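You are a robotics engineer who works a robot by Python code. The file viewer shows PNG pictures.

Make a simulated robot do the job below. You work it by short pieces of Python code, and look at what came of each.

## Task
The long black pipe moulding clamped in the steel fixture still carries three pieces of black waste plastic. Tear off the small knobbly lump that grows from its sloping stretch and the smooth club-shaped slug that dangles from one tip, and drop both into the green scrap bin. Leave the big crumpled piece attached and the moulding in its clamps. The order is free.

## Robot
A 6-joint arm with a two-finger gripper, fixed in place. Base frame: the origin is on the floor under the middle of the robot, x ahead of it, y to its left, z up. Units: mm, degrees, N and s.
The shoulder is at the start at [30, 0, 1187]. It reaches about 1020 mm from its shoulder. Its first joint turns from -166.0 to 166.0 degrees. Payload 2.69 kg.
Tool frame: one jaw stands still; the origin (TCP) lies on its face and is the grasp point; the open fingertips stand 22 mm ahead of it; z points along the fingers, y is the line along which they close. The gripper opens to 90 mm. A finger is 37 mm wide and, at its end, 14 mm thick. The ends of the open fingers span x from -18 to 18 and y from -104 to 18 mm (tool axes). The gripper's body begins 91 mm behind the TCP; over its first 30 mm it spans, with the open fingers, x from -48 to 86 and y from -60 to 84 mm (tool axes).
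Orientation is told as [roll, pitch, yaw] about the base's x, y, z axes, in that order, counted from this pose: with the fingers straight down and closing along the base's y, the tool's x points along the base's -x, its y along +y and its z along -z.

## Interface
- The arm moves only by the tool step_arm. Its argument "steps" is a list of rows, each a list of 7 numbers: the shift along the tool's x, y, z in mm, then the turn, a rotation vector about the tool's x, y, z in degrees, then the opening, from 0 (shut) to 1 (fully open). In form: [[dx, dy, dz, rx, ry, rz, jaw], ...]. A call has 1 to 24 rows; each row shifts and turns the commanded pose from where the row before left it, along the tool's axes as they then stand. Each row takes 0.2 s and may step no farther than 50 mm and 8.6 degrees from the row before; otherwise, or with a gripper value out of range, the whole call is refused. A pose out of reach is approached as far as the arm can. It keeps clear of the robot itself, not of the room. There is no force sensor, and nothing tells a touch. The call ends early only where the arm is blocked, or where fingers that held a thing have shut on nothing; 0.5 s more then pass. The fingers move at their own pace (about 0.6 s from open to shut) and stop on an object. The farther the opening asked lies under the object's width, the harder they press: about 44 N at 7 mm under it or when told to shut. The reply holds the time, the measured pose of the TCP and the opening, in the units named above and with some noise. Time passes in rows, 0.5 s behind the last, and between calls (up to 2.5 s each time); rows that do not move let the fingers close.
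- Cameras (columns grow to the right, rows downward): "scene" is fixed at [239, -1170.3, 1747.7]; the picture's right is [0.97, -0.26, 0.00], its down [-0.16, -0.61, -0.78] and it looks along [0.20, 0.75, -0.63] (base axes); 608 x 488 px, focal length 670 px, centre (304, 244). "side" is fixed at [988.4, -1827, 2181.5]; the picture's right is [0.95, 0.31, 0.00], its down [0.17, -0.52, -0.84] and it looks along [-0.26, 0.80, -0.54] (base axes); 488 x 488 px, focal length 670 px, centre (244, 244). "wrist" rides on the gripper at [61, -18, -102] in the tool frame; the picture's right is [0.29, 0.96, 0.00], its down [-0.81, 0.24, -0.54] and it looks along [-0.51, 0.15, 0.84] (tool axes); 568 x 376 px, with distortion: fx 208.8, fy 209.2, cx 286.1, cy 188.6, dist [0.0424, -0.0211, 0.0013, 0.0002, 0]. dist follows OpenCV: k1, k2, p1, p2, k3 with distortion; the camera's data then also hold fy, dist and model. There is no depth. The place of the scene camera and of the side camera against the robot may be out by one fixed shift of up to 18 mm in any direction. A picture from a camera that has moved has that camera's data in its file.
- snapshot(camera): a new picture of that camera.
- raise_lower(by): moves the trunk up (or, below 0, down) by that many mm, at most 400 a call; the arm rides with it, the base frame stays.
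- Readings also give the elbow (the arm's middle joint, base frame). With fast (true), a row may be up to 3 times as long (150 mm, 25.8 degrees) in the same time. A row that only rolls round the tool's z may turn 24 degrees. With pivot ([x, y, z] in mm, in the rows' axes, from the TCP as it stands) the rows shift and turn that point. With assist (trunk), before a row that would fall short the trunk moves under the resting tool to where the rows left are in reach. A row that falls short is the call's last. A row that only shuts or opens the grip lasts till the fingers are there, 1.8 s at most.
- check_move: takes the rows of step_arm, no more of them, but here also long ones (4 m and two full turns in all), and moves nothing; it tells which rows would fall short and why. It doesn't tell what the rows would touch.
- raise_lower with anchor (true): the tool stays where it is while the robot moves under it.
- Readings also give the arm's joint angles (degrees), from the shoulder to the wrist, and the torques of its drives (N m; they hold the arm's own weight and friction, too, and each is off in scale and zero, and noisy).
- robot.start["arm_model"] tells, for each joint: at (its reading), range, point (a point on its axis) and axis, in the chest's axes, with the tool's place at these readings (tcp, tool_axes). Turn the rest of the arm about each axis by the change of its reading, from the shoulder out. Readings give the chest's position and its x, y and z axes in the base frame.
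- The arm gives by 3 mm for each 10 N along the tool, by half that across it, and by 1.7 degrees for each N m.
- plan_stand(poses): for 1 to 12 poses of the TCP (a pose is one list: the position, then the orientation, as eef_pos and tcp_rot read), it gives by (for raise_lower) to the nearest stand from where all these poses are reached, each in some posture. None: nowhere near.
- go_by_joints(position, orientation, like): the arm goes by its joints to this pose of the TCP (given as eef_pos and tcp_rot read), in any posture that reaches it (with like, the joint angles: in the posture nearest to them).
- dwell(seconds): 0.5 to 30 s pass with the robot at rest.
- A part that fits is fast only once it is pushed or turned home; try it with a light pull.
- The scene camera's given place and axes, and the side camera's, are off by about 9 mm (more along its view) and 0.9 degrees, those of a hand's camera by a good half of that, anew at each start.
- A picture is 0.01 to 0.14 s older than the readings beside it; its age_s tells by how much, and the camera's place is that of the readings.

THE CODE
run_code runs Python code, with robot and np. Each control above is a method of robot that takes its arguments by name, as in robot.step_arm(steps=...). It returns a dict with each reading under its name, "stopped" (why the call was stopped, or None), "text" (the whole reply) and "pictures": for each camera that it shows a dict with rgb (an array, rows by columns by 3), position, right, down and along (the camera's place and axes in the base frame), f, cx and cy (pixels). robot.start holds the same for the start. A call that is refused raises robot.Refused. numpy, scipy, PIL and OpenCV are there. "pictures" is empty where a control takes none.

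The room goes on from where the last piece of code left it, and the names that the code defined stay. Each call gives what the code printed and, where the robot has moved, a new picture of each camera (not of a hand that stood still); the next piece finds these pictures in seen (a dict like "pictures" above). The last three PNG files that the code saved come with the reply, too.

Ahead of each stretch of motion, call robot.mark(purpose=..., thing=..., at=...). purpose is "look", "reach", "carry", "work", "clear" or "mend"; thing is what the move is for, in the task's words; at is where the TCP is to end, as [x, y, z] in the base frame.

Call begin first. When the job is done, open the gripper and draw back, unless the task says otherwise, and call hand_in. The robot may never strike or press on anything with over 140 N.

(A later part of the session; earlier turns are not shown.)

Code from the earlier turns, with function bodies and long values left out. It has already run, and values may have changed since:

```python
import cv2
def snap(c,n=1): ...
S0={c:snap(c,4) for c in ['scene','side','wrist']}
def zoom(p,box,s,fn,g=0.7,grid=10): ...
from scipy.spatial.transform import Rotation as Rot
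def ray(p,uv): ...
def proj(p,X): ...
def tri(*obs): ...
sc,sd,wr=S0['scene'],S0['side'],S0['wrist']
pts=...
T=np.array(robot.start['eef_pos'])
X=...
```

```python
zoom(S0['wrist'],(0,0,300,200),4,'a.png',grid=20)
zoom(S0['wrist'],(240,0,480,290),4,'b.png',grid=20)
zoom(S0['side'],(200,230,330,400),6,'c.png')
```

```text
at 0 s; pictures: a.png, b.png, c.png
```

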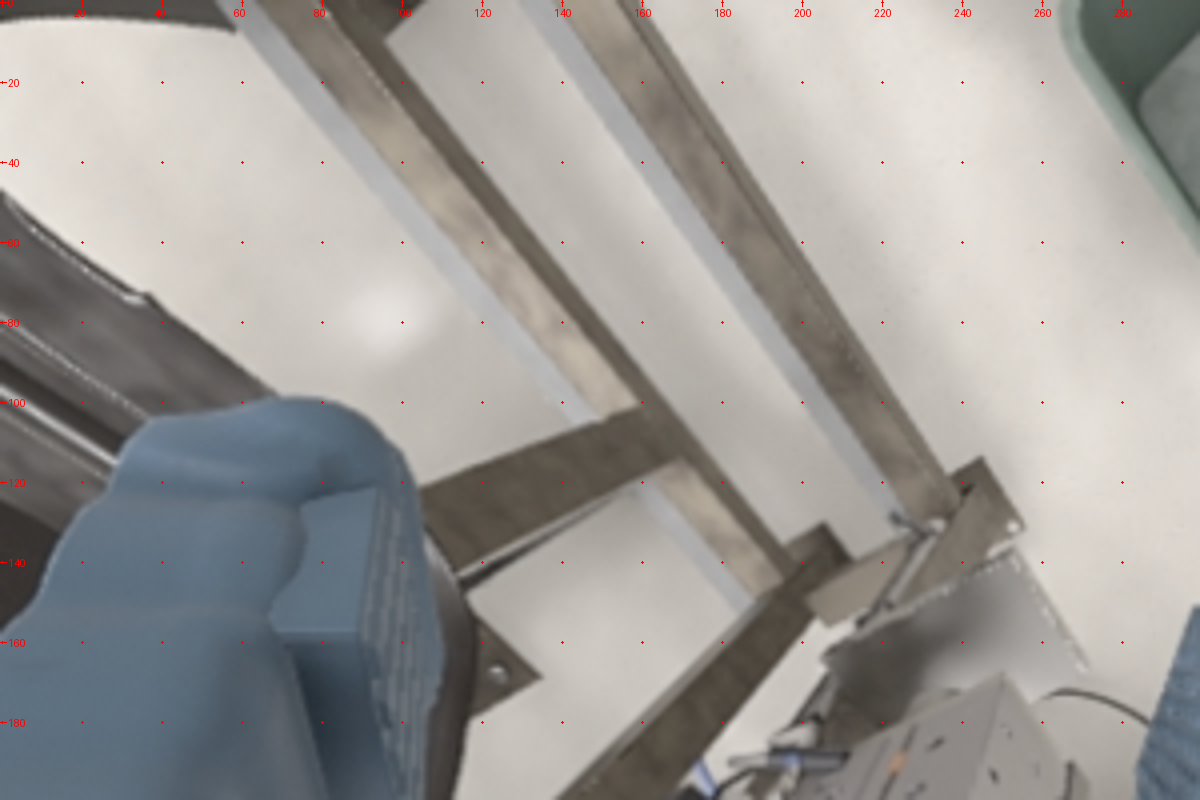

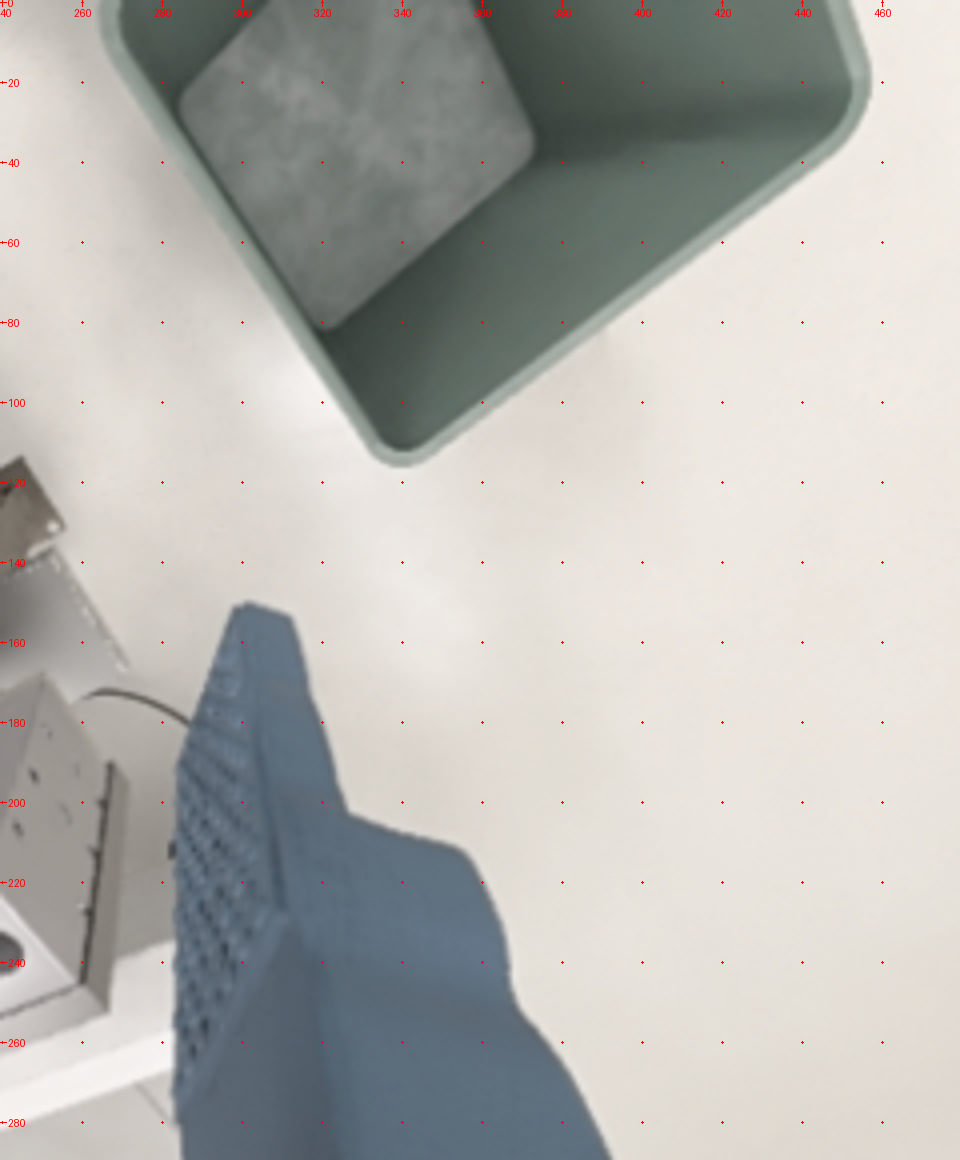

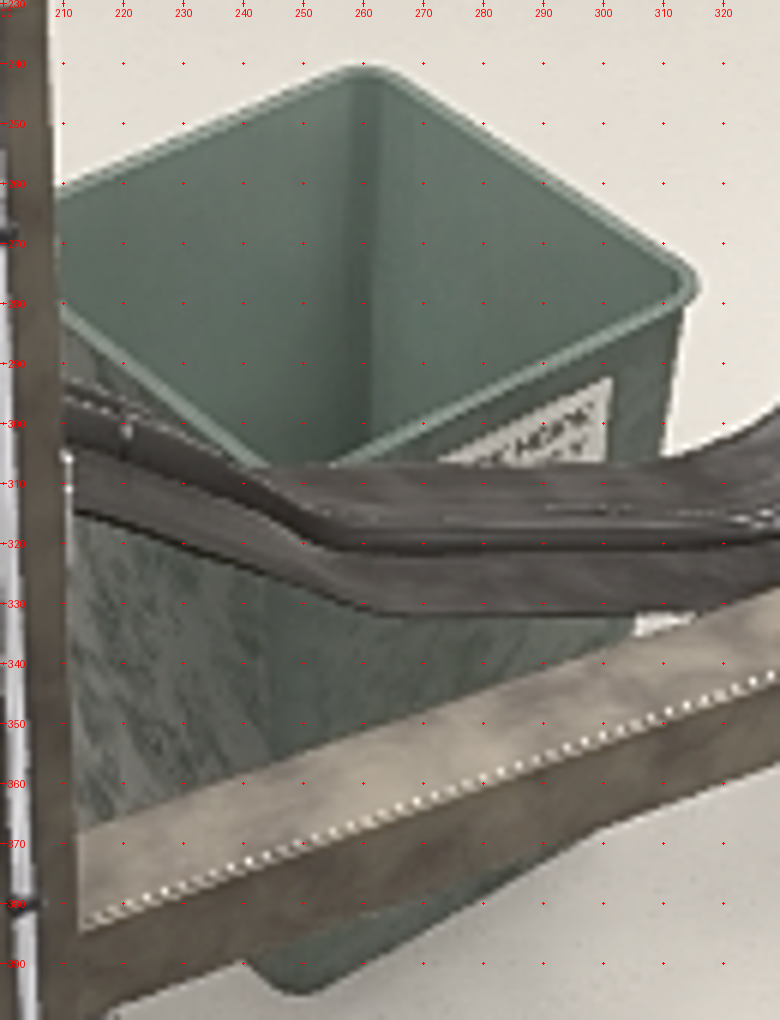

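```python
from scipy.optimize import least_squares
R0=np.array([[-1,0,0],[0,1,0],[0,0,-1.]])
def Rof(rpy): return Rot.from_euler('xyz',rpy,degrees=True).as_matrix()@R0
def rpyof(R): return Rot.from_matrix(R@R0.T).as_euler('xyz',degrees=True)
views={'sc':(sc,'sc'),'sd':(sd,'sd'),'w0':(wr,'w')}
OBS={}
def ob(name,**kw): OBS.setdefault(name,{}).update(kw)
for k in ['lump head','lump body low','tail low','club ball','tip corner L','tip corner R','pin','cyl hole1','cyl hole2','orange']:
    ob(k,sc=pts[k][0],sd=pts[k][1])
ob('cyl hole1',w0=(237,237.5));ob('cyl hole2',w0=(186.5,258.5));ob('orange',w0=(200.5,224))
ob('orange2',sd=(347,247.5),w0=(223.5,190))
ob('cylcorner',sc=(333,88.5),sd=(340.7,210.3),w0=(235.5,218.5))
ob('cylcornerlow',sd=(337.6,250.5),w0=(250,168))
ob('b1',sc=(227.5,142.5),sd=(146.7,211));ob('b2',sc=(290.7,161),sd=(158.2,225.3));ob('b3',sc=(378,187),sd=(173.9,245.4))
ob('b4',sc=(232,184.5),sd=(148.4,229.6));ob('b5',sc=(292.3,204),sd=(159.7,244.9));ob('b6',sc=(375.3,231),sd=(175.1,265.1))
ob('led',sc=(471.6,9.5),sd=(399.5,186));ob('h1',sc=(458.8,5),sd=(394.4,180.8));ob('h2',sc=(491.3,10.8),sd=(408.3,190.2))
ob('h3',sc=(431,61.2),sd=(381.4,210.9));ob('h4',sc=(473,70),sd=(399.5,224))
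ob('nearhole',sc=(144,291.5),sd=(141,277));ob('nearcorner',sc=(100.3,286),sd=(126.6,266.7))
ob('platecorner',sc=(181.2,105),sd=(138.6,190.5));ob('postc1',sc=(361,131),sd=(174.7,220));ob('postc2',sc=(415,144),sd=(184.4,231.7))
ob('h5',sc=(306,391.7),sd=(159,336.2))
ob('binR',sd=(314.5,277),w0=(340,114));ob('binFar',sd=(260.5,241.5),w0=(454,27))
ob('shoulder',sc=(43.5,109.5),sd=(144.5,174.3))
ob('elbowcap',sd=(200,64.3)); ob('wristcap',sd=(303.5,99.3))
ob('ftipA',sc=(248.8,37.2),w0=(298.5,150.5)); ob('ftipB',sd=(302.3,165.5),w0=(283.5,191))
am=robot.start['arm_model']; CH=np.array(robot.start['chest position']); CA=np.array(robot.start['chest axes'])
def chest(v,pt=True): return np.array(v)@CA+(CH if pt else 0)
def corr(p,v):
    q=dict(p); B=np.array([p['right'],p['down'],p['along']],float)
    U,_,Vt=np.linalg.svd(B);B=U@Vt
    q['position']=np.array(p['position'])+v[:3]@B
    B2=Rot.from_rotvec(np.radians(v[3:6])).as_matrix().T@B
    q['right'],q['down'],q['along']=B2; return q
EXTRA=[]
def extra0(X):
    r=[]
    for nm,j in (('shoulder',1),('elbowcap',3),('wristcap',5)):
        a=chest(am['axis'][j],False);d=X[nm]-chest(am['point'][j]); r+=list((d-a*(d@a))/3); r.append((d@a+55)/15)
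    r+=list((X['ftipA']-(T+[-15,0,-22]))/[2.5,1.5,1.5]); r+=list((X['ftipB']-(T+[15,0,-22]))/[2.5,1.5,1.5])
    for a,b in(('b1','b4'),('b2','b5'),('b3','b6'),('cylcorner','cylcornerlow')): r+=list((X[a]-X[b])[:2]/1.)
    for a,b in(('b1','b2'),('b2','b3'),('b4','b6'),('cyl hole1','cyl hole2'),('h3','h4'),('binR','binFar')): r.append((X[a]-X[b])[2]/1.)
    return r
EXTRA.append(extra0)
def BA(verbose=True):
    global C,X,CP
    names=list(OBS); wv=[v for v in views if views[v][1]=='w']
    x0=[np.zeros(18+6*len(wv))]
    for n in names:
        o=OBS[n]
        if len(o)>1: x0.append(tri(*[(views[v][0],uv) for v,uv in o.items()])[0])
        else:
            (v,uv),=o.items(); a,d=ray(views[v][0],uv); x0.append(a+d*2200)
    x0=np.concatenate(x0); n0=18+6*len(wv)
    def unpack(x):
        cp={'sc':x[:6],'sd':x[6:12],'w':x[12:18]}
        C={v:corr(p,cp[k]+(x[18+6*wv.index(v):24+6*wv.index(v)] if k=='w' else 0)) for v,(p,k) in views.items()}
        return cp,C,{n:x[n0+3*i:n0+3*i+3] for i,n in enumerate(names)}
    def f(x):
        cp,C,X=unpack(x); r=[cp['sc']/[9,9,12,.7,.7,.7],cp['sd']/[9,9,12,.7,.7,.7],cp['w']/[3,3,4,.4,.4,.4],x[18:n0]/np.tile([.7,.7,.7,.15,.15,.15],len(wv))]
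        for v in views:
            ns=[n for n in names if v in OBS[n]]
            if ns: r.append(((proj(C[v],[X[n] for n in ns])-np.array([OBS[n][v] for n in ns]))/0.6).ravel())
        for e in EXTRA: r.append(np.array(e(X)))
        return np.concatenate(r)
    s=least_squares(f,x0,loss='soft_l1',f_scale=2,x_scale='jac')
    CP,C,X=unpack(s.x)
    cov=np.linalg.pinv(s.jac.T@s.jac); sdv=np.sqrt(np.diag(cov))
    print({k:np.round(v,2).tolist() for k,v in CP.items()},s.cost)
    if verbose:
        for i,n in enumerate(names): print(n,X[n],'sd',sdv[n0+3*i:n0+3*i+3],{v:np.round(proj(C[v],X[n])-uv,1).tolist() for v,uv in OBS[n].items()})
BA()
```

```text
{'sc': [-0.95, 8.75, 6.29, -0.49, -0.74, 0.71], 'sd': [-0.75, -0.89, -11.72, 0.14, 0.03, 0.16], 'w': [-3.48, -1.97, 1.79, -0.04, 0.0, 0.05]} 19.58305046227673
lump head [842.8 -73.1 968. ] sd [3.2 5.  3.9] {'sc': [-0.0, -0.2], 'sd': [-0.1, 0.4]}
lump body low [825.8 -91.8 900.6] sd [3.3 5.  4.2] {'sc': [0.0, 0.0], 'sd': [0.0, -0.0]}
tail low [ 797.3 -105.9  851.9] sd [3.3 5.1 4.4] {'sc': [0.0, 0.0], 'sd': [0.0, -0.0]}
club ball [ 248.3 -578.   935.1] sd [4.2 6.6 7. ] {'sc': [-0.0, 0.2], 'sd': [0.3, -0.4]}
tip corner L [ 209.3 -545.4 1054.9] sd [4.2 7.  6.4] {'sc': [-0.0, 0.2], 'sd': [0.2, -0.3]}
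tip corner R [ 320.5 -655.2 1061. ] sd [4.1 6.7 6.8] {'sc': [-0.0, 0.4], 'sd': [0.4, -0.7]}
pin [ 264.  -530.1 1051.8] sd [3.9 6.8 6.2] {'sc': [-0.0, 0.2], 'sd': [0.2, -0.4]}
cyl hole1 [714.2 256.3 997.3] sd [2.4 2.1 2.3] {'sc': [0.1, -0.3], 'sd': [-0.0, -0.1], 'w0': [-0.1, -0.1]}
cyl hole2 [791.4 178.  997.6] sd [2.6 2.5 2.4] {'sc': [-0.1, 0.2], 'sd': [0.3, -0.0], 'w0': [0.0, -0.1]}
orange [729.9 187.7 968.6] sd [2.5 2.3 2.4] {'sc': [-0.1, 0.0], 'sd': [0.2, -0.0], 'w0': [-0.0, -0.0]}
orange2 [714.6 202.5 872.7] sd [2.8 2.6 3.1] {'sd': [-0.1, 0.0], 'w0': [0.0, 0.0]}
cylcorner [674.2 246.4 995.9] sd [2.3 2.  2.2] {'sc': [-0.0, -0.2], 'sd': [0.1, 0.0], 'w0': [-0.3, -0.3]}
cylcornerlow [674. 246. 823.] sd [2.4 2.2 3.5] {'sd': [-0.4, 0.4], 'w0': [0.4, 0.6]}
b1 [ 313.5 -540.4 1360.8] sd [3.6 7.3 4.8] {'sc': [0.1, -0.0], 'sd': [-0.2, -0.2]}
b2 [ 370.  -595.9 1360.9] sd [3.5 7.  4.8] {'sc': [0.0, -0.0], 'sd': [-0.0, 0.1]}
b3 [ 440.4 -665.8 1361. ] sd [3.5 6.7 4.9] {'sc': [0.0, 0.0], 'sd': [0.0, -0.0]}
b4 [ 313.6 -540.4 1306. ] sd [3.6 7.3 5.1] {'sc': [0.0, -0.1], 'sd': [-0.1, 0.1]}
b5 [ 370.  -595.9 1305.8] sd [3.5 7.  5.2] {'sc': [-0.0, 0.0], 'sd': [0.1, -0.1]}
b6 [ 440.4 -665.9 1306.2] sd [3.5 6.7 5.1] {'sc': [-0.1, 0.0], 'sd': [0.2, 0.1]}
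led [ 880.2    2.5 1249.6] sd [3.  5.1 3. ] {'sc': [0.0, 0.1], 'sd': [0.0, -0.2]}
h1 [ 862.    22.8 1253.6] sd [2.9 5.2 3. ] {'sc': [-0.0, -0.0], 'sd': [0.0, 0.0]}
h2 [ 908.6  -23.1 1253. ] sd [3.1 5.1 3.1] {'sc': [0.0, 0.1], 'sd': [0.0, -0.1]}
h3 [ 831.8   55.9 1126.2] sd [2.8 4.6 3. ] {'sc': [0.1, 0.1], 'sd': [-0.0, -0.2]}
h4 [ 896.8   -8.8 1126.2] sd [3.  4.6 3. ] {'sc': [-0.0, 0.1], 'sd': [0.1, -0.1]}
nearhole [ 178.8 -357.5 1006. ] sd [3.6 6.9 5.7] {'sc': [0.0, 0.0], 'sd': [0.0, -0.1]}
nearcorner [ 111.7 -321.5 1003.6] sd [3.8 7.3 5.9] {'sc': [-0.0, -0.3], 'sd': [-0.2, 0.6]}
platecorner [ 272.7 -494.3 1388.5] sd [3.7 7.8 4.7] {'sc': [0.0, 0.1], 'sd': [0.0, -0.3]}
postc1 [ 431.8 -634.3 1407.6] sd [3.4 7.2 4.8] {'sc': [-0.0, -0.2], 'sd': [-0.1, 0.5]}
postc2 [ 471.7 -673.  1408.3] sd [3.4 7.  4.9] {'sc': [0.0, 0.1], 'sd': [0.0, -0.2]}
h5 [ 367.9 -645.6 1045.3] sd [3.9 6.8 7.4] {'sc': [0.0, -0.8], 'sd': [-0.8, 3.1]}
binR [550.3 487.4 511.9] sd [3.5 5.7 6.7] {'sd': [0.1, 0.2], 'w0': [0.1, -0.0]}
binFar [246.1 691.9 511.8] sd [4.8 8.1 6.8] {'sd': [0.1, -0.3], 'w0': [-0.1, -0.1]}
shoulder [  61.9  -49.9 1187. ] sd [3.  5.2 2.4] {'sc': [-0.0, 0.0], 'sd': [-0.1, 0.0]}
elbowcap [ 233.5   50.6 1541.4] sd [4.6 8.6 2.6] {'sd': [-0.1, -0.1]}
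wristcap [ 520.6  241.4 1393.9] sd [3.3 7.1 2.5] {'sd': [0.2, -0.0]}
ftipA [ 485.4  282.5 1131.9] sd [1.5 1.1 1.3] {'sc': [0.2, 0.1], 'w0': [-0.0, -0.0]}
ftipB [ 516.9  282.1 1131.7] sd [1.6 1.1 1.3] {'sd': [-0.3, 0.2], 'w0': [-0.0, 0.0]}
at 0 s; pictures: none, as the robot has not moved
```

```python
del OBS['h5']
a=np.radians(45.3); U=np.array([np.cos(a),np.sin(a),0]); V=np.array([np.sin(a),-np.cos(a),0]); Z=np.array([0,0,1.])
def uvz(x): return np.array([x@U,x@V,x[2]])
def xyz(u,v,z): return u*U+v*V+z*Z
def hit(p,uv,n,d):
    o,r=ray(p,uv); return o+r*(d-o@n)/(r@n)
for n in X: print(n,uvz(X[n]))
for nm,a_,b_ in [('cabA',(45,263),(39,212)),('cabB',(45,263),(47,229)),('beam in',(511,168),(416,298)),('beam out',(535,175),(428,308)),('shelf corner',(225,455),(159,392)),('shelf c2',(147,417),(138,355)),
  ('moulding edge top',(477,117),(397,254)),('clampfoot',(467,109),(392,248)),('clampfoot2',(438,102),(379,238)),('block',(326,391),(170,344))]:
    x,e=tri((C['sc'],a_),(C['sd'],b_)); print(nm,x,uvz(x),e)
for uv in [(75,386),(0,411)]: x=hit(C['sd'],uv,Z,0); print('cab floor',x,uvz(x))
for p,uv in [('w0',(266,10)),('w0',(340,114)),('w0',(454,27)),('sd',(249,309)),('sd',(195,268)),('sc',(163,181))]: print('bin',hit(C[p],uv,Z,512))
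zoom(S0['side'],(110,320,230,488),6,'a.png')
zoom(S0['scene'],(80,330,360,488),4,'b.png',grid=20)
```

```text
lump head [540.8 650.5 968. ]
lump body low [515.6 651.6 900.6]
tail low [485.6 641.2 851.9]
club ball [-236.2  583.1  935.1]
tip corner L [-240.4  532.4 1054.9]
tip corner R [-240.3  688.7 1061. ]
pin [-191.1  560.5 1051.8]
cyl hole1 [684.6 327.4 997.3]
cyl hole2 [683.2 437.3 997.6]
orange [646.8 386.8 968.6]
orange2 [646.6 365.6 872.7]
cylcorner [649.4 305.9 995.9]
cylcornerlow [648.9 306.1 823. ]
b1 [-163.6  603.  1360.8]
b2 [-163.3  682.1 1360.9]
b3 [-163.5  781.4 1361. ]
b4 [-163.6  603.  1306. ]
b5 [-163.3  682.2 1305.8]
b6 [-163.5  781.5 1306.2]
led [ 620.9  623.9 1249.6]
h1 [ 622.6  596.7 1253.6]
h2 [ 622.7  662.1 1253. ]
h3 [ 624.8  551.9 1126.2]
h4 [ 624.6  643.6 1126.2]
nearhole [-128.3  378.6 1006. ]
nearcorner [-150.   305.5 1003.6]
platecorner [-159.6  541.5 1388.5]
postc1 [-147.2  753.1 1407.6]
postc2 [-146.5  808.7 1408.3]
h5 [-200.1  715.6 1045.3]
binR [733.5  48.3 511.9]
binFar [ 664.9 -311.7  511.8]
shoulder [   8.1   79.1 1187. ]
elbowcap [ 200.2  130.4 1541.4]
wristcap [ 537.8  200.3 1393.9]
ftipA [ 542.2  146.3 1131.9]
ftipB [ 564.1  169.  1131.7]
cabA [ 145.2 -747.4 1424. ] [-429.1  628.9 1424. ] [array([ -0.7, -21.5]), array([-2.5,  6.7])]
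cabB [ 128.7 -695.7 1363.5] [-403.9  580.8 1363.5] [array([-0. , -0.3]), array([-0. ,  0.1])]
beam in [982.5 -86.3 918.4] [629.7 759.1 918.4] [array([0.1, 0.4]), array([ 0.1, -0.3])]
beam out [1022.7 -120.1  913.9] [634.  811.4 913.9] [array([0.1, 0.5]), array([ 0.1, -0.3])]
shelf corner [ 257.5 -451.7  645.4] [-140.   500.7  645.4] [array([-0.7,  4.1]), array([ 1.4, -1.9])]
shelf c2 [ 127.9 -336.4  662.7] [-149.2  327.5  662.7] [array([-0.3,  1.9]), array([ 0.6, -0.9])]
moulding edge top [ 903.8  -41.9 1035.8] [ 606.   671.9 1035.8] [array([-0.1, -0.7]), array([-0.1,  0.5])]
clampfoot [ 885.5  -28.8 1048.6] [ 602.4  649.7 1048.6] [array([0. , 0.2]), array([ 0. , -0.1])]
clampfoot2 [ 838.6   14.7 1050.2] [ 600.3  585.7 1050.2] [array([0. , 0.2]), array([ 0. , -0.1])]
block [ 396.5 -639.5 1030.3] [-175.7  731.6 1030.3] [array([ 0.1, -1.2]), array([-0.3,  0.5])]
cab floor [-429.1   31.6    0. ] [-279.4 -327.3    0. ]
cab floor [-662.8 -203.1    0. ] [-610.6 -328.3    0. ]
bin [361.5 181.5 512. ]
bin [550.5 487.1 512. ]
bin [246.2 692.1 512. ]
bin [348.9 191.4 512. ]
bin [ 35.9 394.2 512. ]
bin [240.1 703.6 512. ]
at 0 s; pictures: a.png, b.png
```

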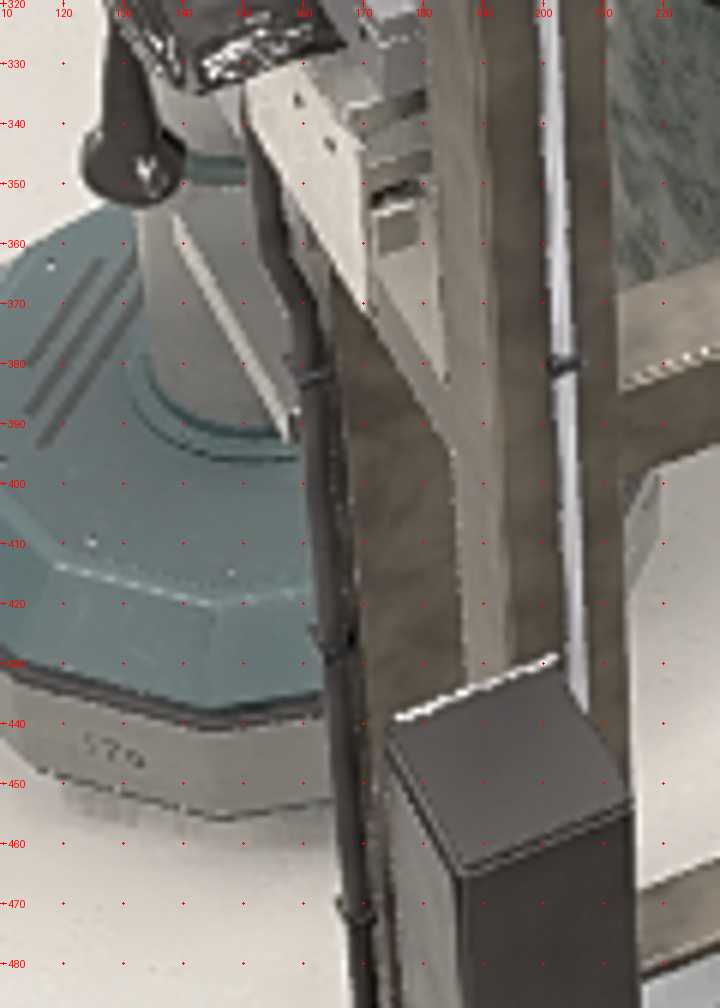

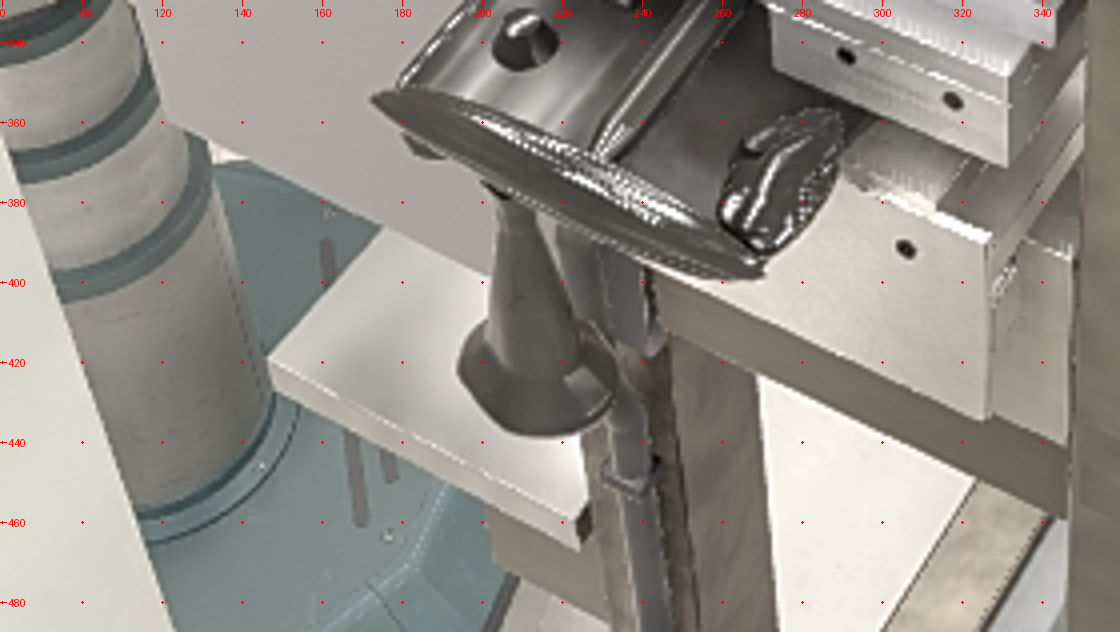

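```python
for uv in [(39,212),(47,229),(0,220),(0,240)]:
    x=hit(C['sd'],uv,Z,1363.5); print('top',uv,x,uvz(x))
for uv in [(0,241),(45,263),(0,300)]:
    x=hit(C['sc'],uv,Z,1363.5); print('top sc',uv,x,uvz(x))
for z in range(1363,600,-100): print(z,proj(C['sd'],[128.7,-695.7,z]),proj(C['sc'],[128.7,-695.7,z]))
zoom(S0['side'],(0,190,160,488),4,'a.png',grid=20,g=1.5)
zoom(S0['scene'],(0,220,200,488),4,'b.png',grid=20,g=2.5)
```

```text
top (39, 212) [  66.  -631.  1363.5] [-402.1  490.8 1363.5]
top (47, 229) [ 128.5 -695.2 1363.5] [-403.8  580.4 1363.5]
top (0, 220) [  -2.3 -693.6 1363.5] [-494.6  486.2 1363.5]
top (0, 240) [  51.9 -770.9 1363.5] [-511.4  579.1 1363.5]
top sc (0, 241) [  88.9 -653.6 1363.5] [-402.   522.9 1363.5]
top sc (45, 263) [ 128.8 -696.  1363.5] [-404.1  581.1 1363.5]
top sc (0, 300) [  95.1 -733.1 1363.5] [-454.2  583.3 1363.5]
1363 [ 47.  229.3] [ 45.1 263.2]
1263 [ 53.6 264.2] [ 72.9 342.4]
1163 [ 59.7 296.9] [ 95.6 407.2]
1063 [ 65.5 327.6] [114.6 461.2]
963 [ 70.9 356.4] [130.6 506.8]
863 [ 76.1 383.6] [144.3 545.9]
763 [ 80.9 409.2] [156.2 579.8]
663 [ 85.4 433.4] [166.6 609.5]
at 0 s; pictures: a.png, b.png
```

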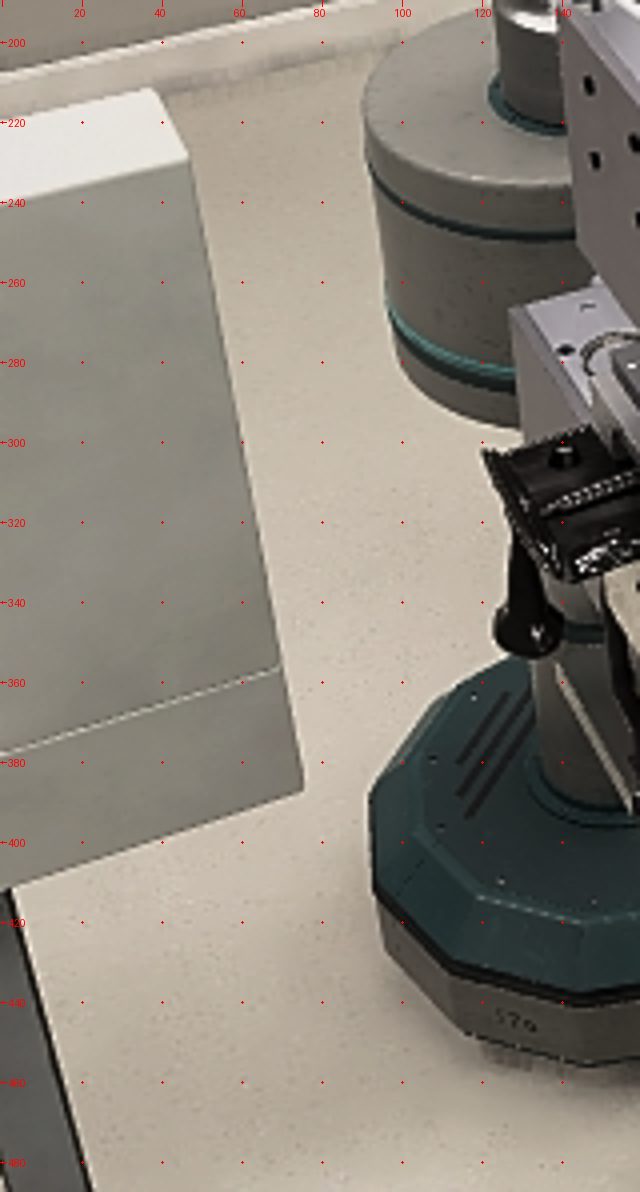

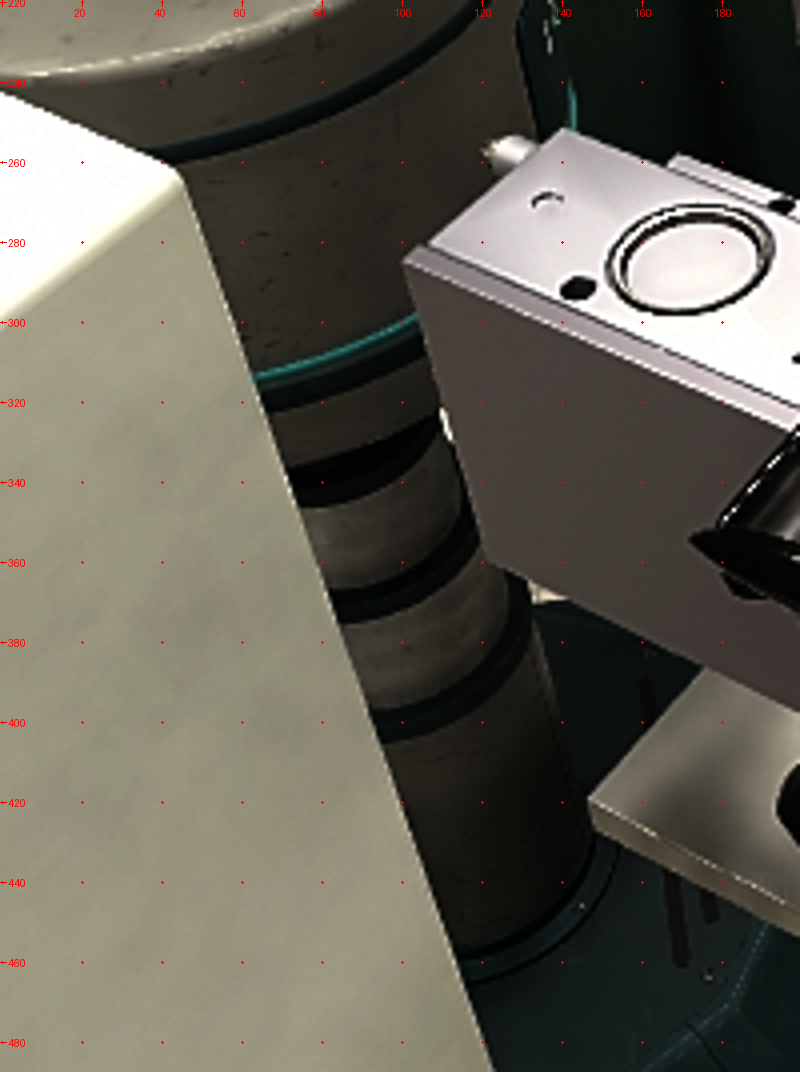

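```python
def plane(p,a,b):
    o,d1=ray(p,a);_,d2=ray(p,b);n=np.cross(d1,d2);n/=np.linalg.norm(n);return n,n@o
def line_at(P1,P2,z):
    return uvz(np.linalg.solve([P1[0],P2[0],Z],[P1[1],P2[1],z]))
for nm,P1,P2 in [('rib',plane(C['sc'],(446,125),(436,165)),plane(C['sd'],(379.5,255),(352,296))),('redge',plane(C['sc'],(477,125),(455,200)),plane(C['sd'],(396,258),(371,297))),('ledge',plane(C['w0'],(100,272),(117,170)),plane(C['sd'],(367,235),(340,285)))]:
    print(nm,[line_at(P1,P2,z) for z in (1020,968,900,860)])
# FK / IK
JI=[0,1,3,4,5,6]
AP=np.array(am['point']);AX=np.array(am['axis']);AT=np.array(am['at']);RG=np.array(am['range'])
def fk(q,dz=0):
    M=np.eye(4);ptsj={};axs={}
    for j in JI:
        ptsj[j]=chest(M[:3,:3]@AP[j]+M[:3,3])+[0,0,dz];axs[j]=chest(M[:3,:3]@AX[j],False)
        R=Rot.from_rotvec(AX[j]/np.linalg.norm(AX[j])*np.radians(q[j]-AT[j])).as_matrix()
        m=np.eye(4);m[:3,:3]=R;m[:3,3]=AP[j]-R@AP[j];M=M@m
    p=chest(M[:3,:3]@np.array(am['tcp'])+M[:3,3])+[0,0,dz];R=CA.T@M[:3,:3]@np.array(am['tool_axes']).T
    return p,R,ptsj,axs
def ik(p,R,q0,dz=0):
    def f(x):
        q=np.zeros(7);q[JI]=x;pp,RR,_,_=fk(q,dz)
        return np.r_[pp-p,300*Rot.from_matrix(RR@R.T).as_rotvec()]
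    s=least_squares(f,np.array(q0,float)[JI]);q=np.zeros(7);q[JI]=s.x;return q,np.linalg.norm(s.fun)
q0=np.array(robot.start['joint angles']);print(fk(q0)[:3])
def Rtool(az,pitch):
    # az: heading of the fingers in the base frame, pitch: degrees below horizontal; camera underneath
    h=np.array([np.cos(np.radians(az)),np.sin(np.radians(az)),0]);p=np.radians(pitch)
    z=h*np.cos(p)-Z*np.sin(p);y=np.cross(Z,h);return np.stack([np.cross(y,z),y,z],1)
for az,pt in [(45.3,45),(45.3,30),(45.3,20),(30,30)]:
    R=Rtool(az,pt);q,e=ik(xyz(535,632,955),R,q0);print(az,pt,q,e,[uvz(x) for x in (fk(q)[2][3],fk(q)[2][5])])
R=Rtool(-14.7,5);q,e=ik(xyz(-215,571,935),R,[90,60,0,100,60,-80,0]);print(q,e,[uvz(x) for x in (fk(q)[2][3],fk(q)[2][5])])
```

```text
rib [array([ 600.7,  611.5, 1020. ]), array([555.8, 617.1, 968. ]), array([497.2, 624.4, 900. ]), array([462.7, 628.7, 860. ])]
redge [array([ 593.2,  678. , 1020. ]), array([558.1, 679. , 968. ]), array([512.3, 680.3, 900. ]), array([485.3, 681. , 860. ])]
ledge [array([ 597.4,  524.3, 1020. ]), array([567.2, 526.6, 968. ]), array([527.7, 529.6, 900. ]), array([504.5, 531.4, 860. ])]
(array([ 498.7,  280.3, 1155.7]), array([[-1.,  0.,  0.],
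       [ 0.,  1.,  0.],
       [-0.,  0., -1.]]), {0: array([  30.2,    0.1, 1013.5]), 1: array([  30.2,    0. , 1186.6]), 3: array([ 201.6,  102.6, 1541.9]), 4: array([ 308. ,  166.3, 1517.9]), 5: array([ 498.7,  280.4, 1393.7]), 6: array([ 498.7,  280.4, 1323.7])})
45.3 45 [  15.2   64.6    0.    63.7 -118.8  -44.6   76.3] 1.4531096070408517e-12 [array([ 210. ,  355.1, 1324.8]), array([ 366.7,  631.9, 1123.3])]
45.3 30 [ 18.   67.1   0.   67.5 -96.1 -51.1  54.9] 2.9323197470216887e-13 [array([ 196.2,  368.8, 1308.4]), array([ 328.9,  631.9, 1074. ])]
45.3 20 [ 19.3  70.2   0.   67.6 -85.4 -58.4  45.5] 6.705482270473531e-13 [array([ 190.7,  378.2, 1287.1]), array([ 311.4,  631.9, 1036.4])]
30 30 [ 15.2  61.8   0.   79.9 -74.6 -39.6  43.6] 3.1813288740152207e-13 [array([ 206.6,  348.7, 1343.5]), array([ 336.2,  577.5, 1074. ])]
[ 90.6  65.9   0.  103.5 -77.  -82.5  10.4] 2.271416244638201e-12 [array([-256. ,  290.4, 1316.5]), array([-333.5,  365.6,  955.8])]
at 0 s; pictures: none, as the robot has not moved
```

```python
from scipy.interpolate import CubicSpline, PchipInterpolator
from scipy.spatial.transform import Slerp
last=robot.start
def pose(r=None):
    r=r or last; return np.array(r['eef_pos'],float),Rof(r['tcp_rot'])
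def rows_from(poses,jaws):
    rows=[]
    for (p0,Ra),(p1,Rb),j in zip(poses[:-1],poses[1:],jaws):
        rows.append([*map(float,Ra.T@(p1-p0)),*map(float,np.degrees(Rot.from_matrix(Ra.T@Rb).as_rotvec())),float(j)])
    return rows
def ease(n):
    w=np.ones(n)
    if n>=6: w[[0,-1]]=.35;w[[1,-2]]=.75
    elif n>=3: w[[0,-1]]=.6
    return np.r_[0,np.cumsum(w)]/w.sum()
def line(P0,P1,n):
    sl=Slerp([0,1],Rot.from_matrix([P0[1],P1[1]]))
    return [(P0[0]+(P1[0]-P0[0])*s,sl(min(s,1)).as_matrix()) for s in ease(n)]
def show(r):
    print(r['stopped'],'t',r['time_s'],'pos',r['eef_pos'],'uvz',uvz(np.array(r['eef_pos'])),'rot',r['tcp_rot'],'open',r['opening'],'\n q',r['joint angles'],'tau',r['joint torques'],'chest',r['chest position'])
def go(rows,**kw):
    global last
    last=robot.step_arm(steps=rows,**kw);show(last);return last
RL=Rtool(45.3,40); pre=xyz(535,627,955)-130*RL[:,2]
ps=line(pose(),(pre,RL),14); rows=rows_from(ps,np.linspace(1,.75,15)[1:])
q=q0
for p,R in ps: q,e=ik(p,R,q);print(uvz(p),q)
ck=robot.check_move(steps=rows);print(ck['text'])
```

```text
[ 552.9  158.1 1153.5] [-30.9  24.4   0.   94.8  -0.   60.9  30.8]
[ 549.5  171.6 1150.2] [-29.5  23.8   0.   96.3  -0.2  58.6  28.3]
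[ 542.3  200.4 1143.1] [-26.4  22.8   0.   99.2  -0.2  53.5  22.7]
[ 532.7  238.8 1133.7] [-22.   22.    0.  102.4   0.8  46.9  14.1]
[ 523.1  277.3 1124.3] [-17.3  21.8   0.  105.    3.6  40.6   3.9]
[ 513.4  315.7 1114.9] [-12.3  22.3   0.  106.7   8.8  35.   -8.6]
[ 503.8  354.1 1105.5] [ -7.3  23.5   0.  107.5  17.   30.6 -24. ]
[ 494.2  392.6 1096. ] [ -2.1  25.4   0.  107.3  28.2  28.1 -42.3]
[ 484.5  431.  1086.6] [  2.9  28.    0.  106.1  40.7  27.8 -61.6]
[ 474.9  469.4 1077.2] [  7.7  31.4   0.  103.7  51.6  29.9 -79. ]
[ 465.3  507.9 1067.8] [ 12.2  35.3   0.  100.1  59.3  33.7 -92.8]
[ 455.6  546.3 1058.3] [  16.4   39.8    0.    95.2   64.    38.6 -103.1]
[ 446.   584.7 1048.9] [  20.1   44.9    0.    88.9   66.3   44.2 -110.3]
[ 438.8  613.5 1041.9] [  22.6   49.2    0.    83.1   67.    48.7 -114.1]
[ 435.4  627.  1038.6] [  23.7   51.3    0.    80.1   67.2   50.9 -115.5]
every row is in reach
at 0 s; pictures: scene, wrist, side
```

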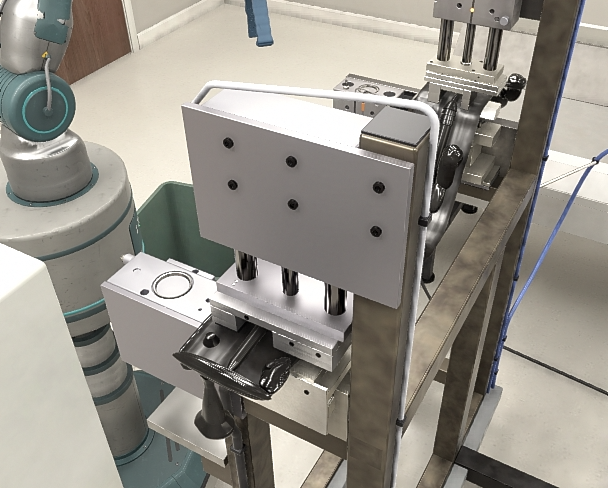

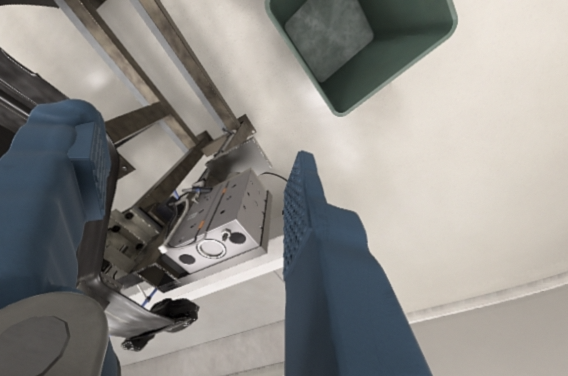

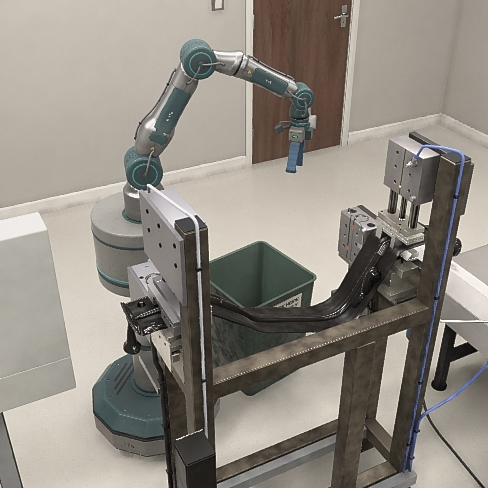

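```python
p0_,R0_=pose(robot.start)
WM={k:R0_.T@(np.array(wr[k])-(p0_ if k=='position' else 0)) for k in('position','right','down','along')}
def wcam(p,R):
    c=dict(wr)
    for k in WM: c[k]=R@WM[k]+(p if k=='position' else 0)
    return corr(c,CP['w'])
for p,R in ps: print(uvz(p),proj(wcam(p,R),[X['lump head'],X['tail low']]).ravel())
```

```text
[ 552.9  158.1 1153.5] [ 51.4 238.   77.8 181.5]
[ 549.5  171.6 1150.2] [ 50.9 230.7  77.  173.2]
[ 542.3  200.4 1143.1] [ 50.5 215.4  75.6 155.4]
[ 532.7  238.8 1133.7] [ 51.5 195.7  75.1 131.2]
[ 523.1  277.3 1124.3] [ 54.8 176.7  76.6 106.5]
[ 513.4  315.7 1114.9] [ 61.2 159.   81.   81.6]
[ 503.8  354.1 1105.5] [ 71.6 142.8  89.1  56.7]
[ 494.2  392.6 1096. ] [ 86.5 129.1 102.   32.8]
[ 484.5  431.  1086.6] [106.8 118.6 120.8  10.8]
[ 474.9  469.4 1077.2] [132.3 112.1 146.3  -7.6]
[ 465.3  507.9 1067.8] [162.4 110.4 178.8 -20.5]
[ 455.6  546.3 1058.3] [195.3 113.3 217.5 -25.7]
[ 446.   584.7 1048.9] [228.9 120.5 260.4 -21.8]
[ 438.8  613.5 1041.9] [253.  128.  293.2 -12.8]
[ 435.4  627.  1038.6] [263.7 131.9 308.2  -6.9]
at 0 s; pictures: none, as the robot has not moved
```

```python
mid=ps[10]
robot.mark(purpose='reach',thing='small knobbly lump',at=[float(v) for v in mid[0]])
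go(rows_from(line(pose(),mid,13),[1]*13))
```

```text
None t 3.1 pos [688.1, -27.5, 1067.8] uvz [ 464.5  508.4 1067.8] rot [4.8, -37.5, 30.9] open 89.8 
 q [12.4, 34.6, 0.0, 101.0, 60.0, 33.4, -93.5] tau [0.82, -37.47, -0.06, -9.68, 0.55, 0.32, -0.03] chest [4.5, -0.8, 1186.4]
at 3 s; pictures: scene, wrist, side
```

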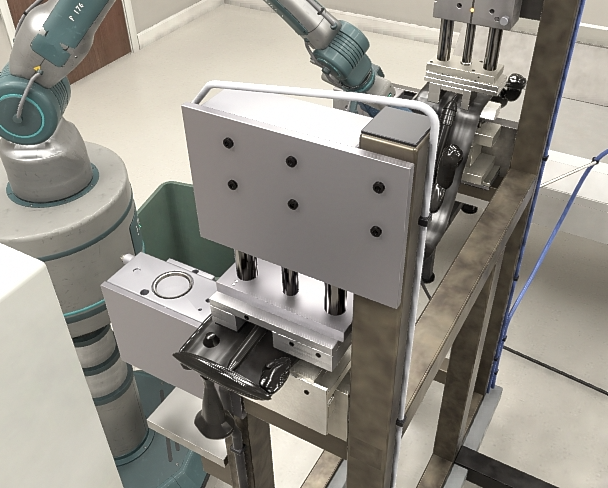

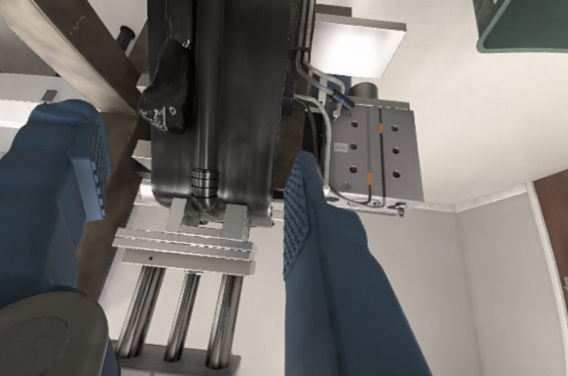

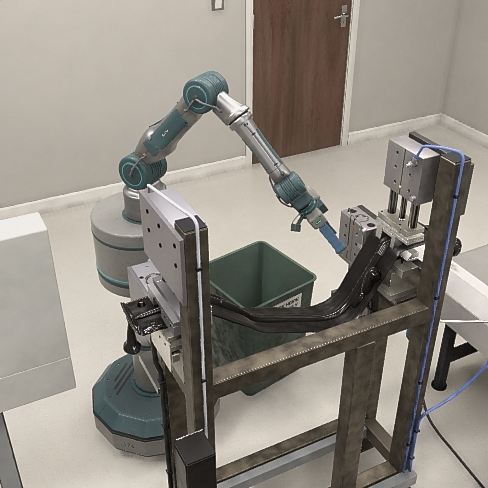

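```python
S1={c:snap(c,4) for c in ['side','wrist']}
zoom(S1['wrist'],(110,0,260,150),7,'a.png',g=0.5)
zoom(S1['wrist'],(100,90,440,300),4,'b.png',grid=20)
zoom(S1['side'],(260,160,380,280),8,'c.png')
w1=corr(S1['wrist'],CP['w'])
for n in ['lump head','lump body low','orange','orange2','cylcorner','cylcornerlow','h3','h4']: print(n,proj(w1,X[n]))
p,R=pose()
for t in [(16,0,22),(-16,0,22),(16,14,22),(-16,14,22)]: print(t,proj(C['sd'],p+R@t))
```

```text
lump head [165.9 110.1]
lump body low [172.  42.]
orange [370.4 177.8]
orange2 [381.9 127.2]
cylcorner [424.9 201.6]
cylcornerlow [414.1 108.1]
h3 [243.1 276.1]
h4 [165.9 267.5]
(16, 0, 22) [329.6 239.1]
(-16, 0, 22) [337.5 233. ]
(16, 14, 22) [328.  236.6]
(-16, 14, 22) [335.9 230.5]
at 3 s; pictures: a.png, b.png, c.png
```

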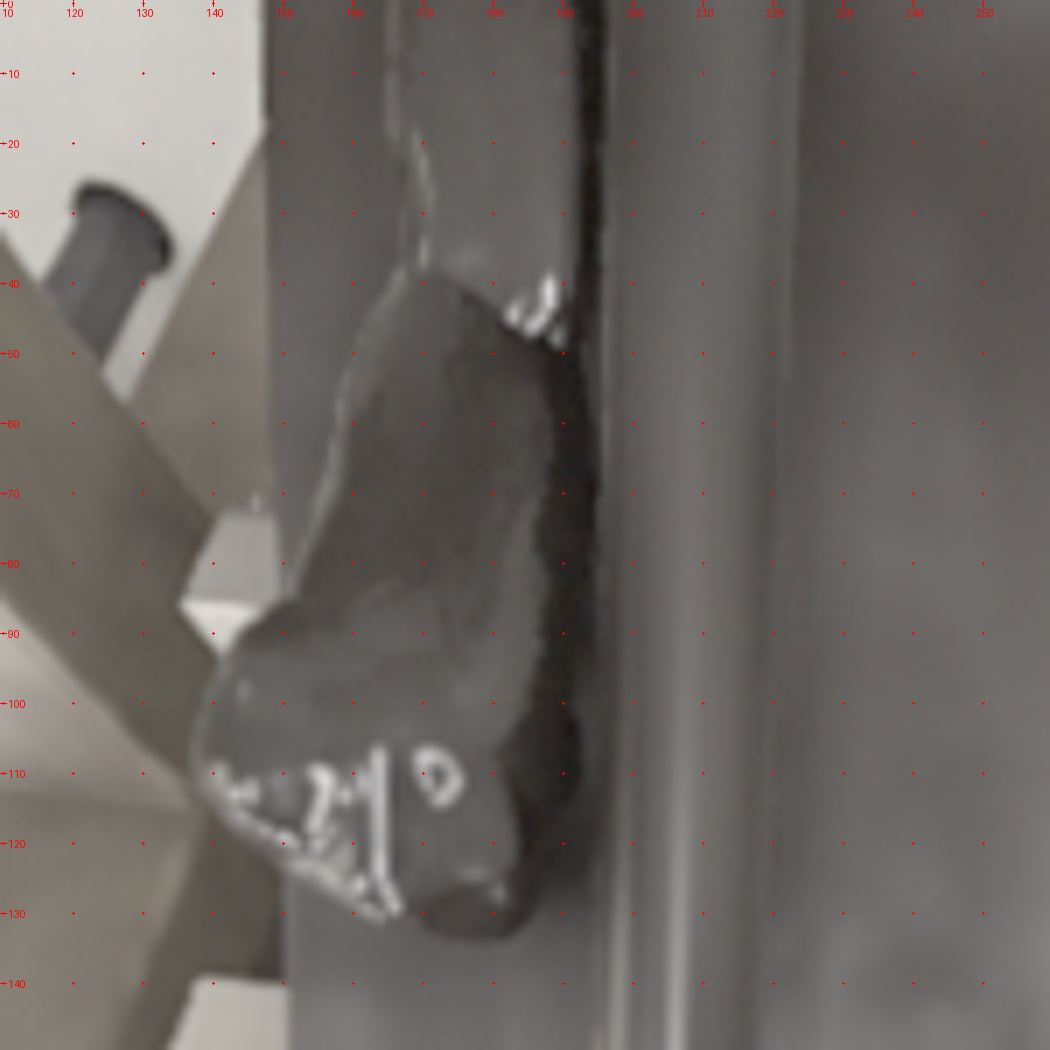

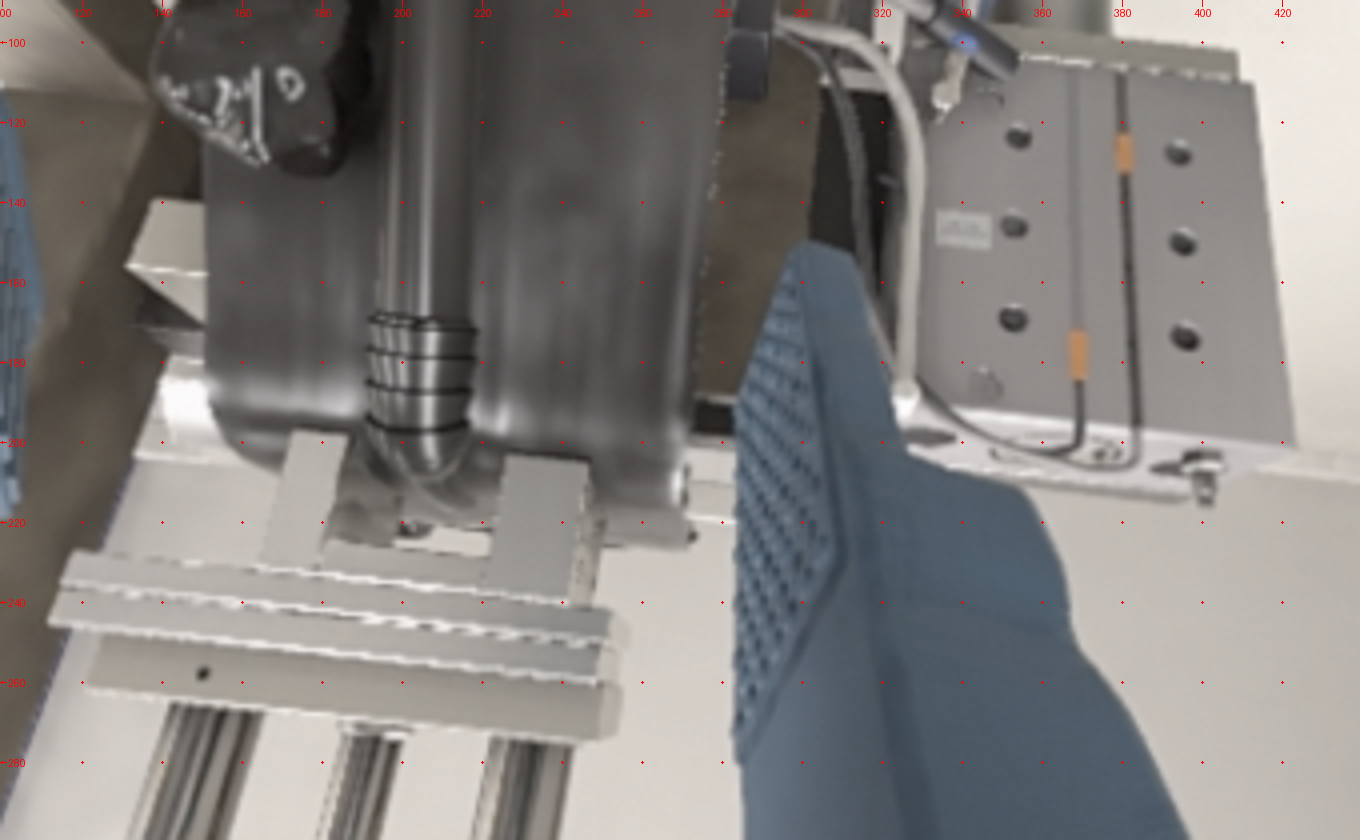

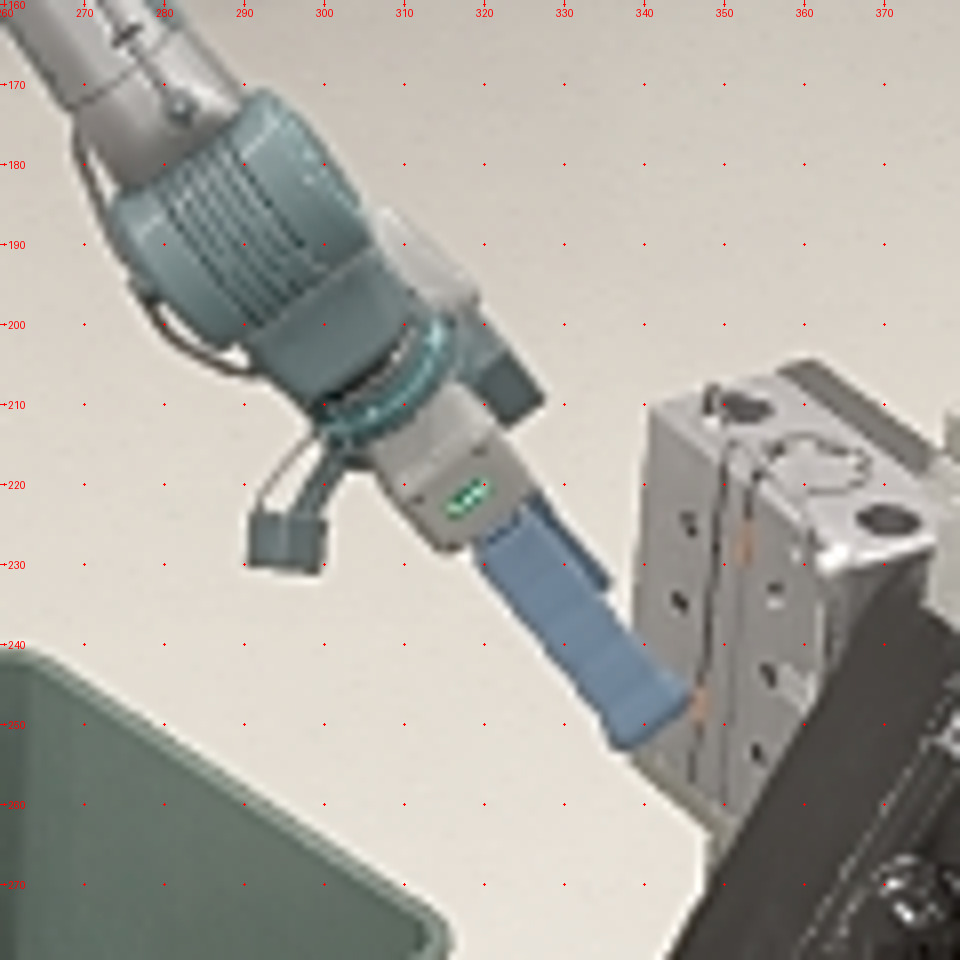

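```python
views['w1']=(S1['wrist'],'w')
ob('orange',w1=(369,178));ob('orange2',w1=(380.5,127.7));ob('cylcorner',w1=(423.3,201));ob('cylcornerlow',w1=(412.7,110.3))
ob('h6',sc=(478,76.8),sd=(400,229),w1=(150,257.7))
ob('hc1',sd=(345.6,225),w1=(395.7,173.7),sc=(346.5,106.7),w0=(222,211.3));ob('hc2',sd=(356.4,233.6),w1=(352.7,169),sc=(371.5,112.5),w0=(192,225.5))
ob('foot1',sc=(438.5,102.5),w1=(225.5,203));ob('foot2',sc=(460.3,108),w1=(186.5,198));ob('foot3',sc=(427.3,100.3),w1=(246.5,204.7))
BA(False)
for n in ['lump head','lump body low','club ball','foot1','foot2','foot3','h6']: print(n,uvz(X[n]))
print(uvz(tri((C['sc'],(452.5,156)),(C['sd'],(373.5,274)),(C['w1'],(163,108)))[0]))
for nm,P1,P2 in [('rib',plane(C['w1'],(206,160),(210,10)),plane(C['sd'],(379.5,255),(352,296))),('redge',plane(C['w1'],(150,150),(147,10)),plane(C['sd'],(396,258),(371,297))),('ledge',plane(C['w1'],(274,185),(281,92)),plane(C['sd'],(367,235),(340,285)))]:
    print(nm,[line_at(P1,P2,z) for z in (1020,968,900,860)])
```

```text
{'sc': [-2.19, 10.65, 3.71, -0.45, -0.69, 0.77], 'sd': [2.0, 2.31, -14.09, 0.21, -0.02, 0.15], 'w': [-3.63, -1.4, 1.16, -0.01, 0.14, 0.04]} 13.521288253799279
lump head [541.8 651.2 966.9]
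lump body low [516.5 652.2 899.3]
club ball [-235.7  581.   930.7]
foot1 [ 607.3  585.8 1045.4]
foot2 [ 607.5  634.8 1044.6]
foot3 [ 608.3  559.7 1044.1]
h6 [ 616.2  659.8 1117.8]
[540.  652.2 968.2]
rib [array([ 598.8,  614.4, 1020. ]), array([563.4, 613.5, 968. ]), array([517.1, 612.4, 900. ]), array([489.9, 611.7, 860. ])]
redge [array([ 593.4,  679.6, 1020. ]), array([560.4, 679.2, 968. ]), array([517.2, 678.6, 900. ]), array([491.8, 678.3, 860. ])]
ledge [array([ 594.9,  527.9, 1020. ]), array([565.3, 529.7, 968. ]), array([526.5, 532.1, 900. ]), array([503.7, 533.4, 860. ])]
at 3 s; pictures: none, as the robot has not moved
```

```python
RL=Rtool(48,37); pre=xyz(532,628,968)-95*RL[:,2]
robot.mark(purpose='reach',thing='small knobbly lump',at=[float(v) for v in pre])
go(rows_from(line(pose(),(pre,RL),7),np.linspace(1,.68,8)[1:]))
S2={c:snap(c,4) for c in ['side','wrist','scene']}
zoom(S2['wrist'],(130,0,370,240),5,'a.png',g=0.5)
zoom(S2['wrist'],(100,130,568,376),3,'b.png',grid=20)
zoom(S2['side'],(280,190,400,310),8,'c.png')
```

```text
None t 5.8 pos [769.1, -118.3, 1026.3] uvz [ 456.9  629.9 1026.3] rot [-0.2, -53.0, 48.1] open 61.3 
 q [23.0, 54.5, 0.0, 76.8, 69.7, 53.7, -118.5] tau [-0.47, -47.17, 0.04, -10.48, 1.13, 0.56, -0.05] chest [4.6, -1.1, 1187.0]
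at 6 s; pictures: scene, wrist, side, a.png, b.png, c.png
```

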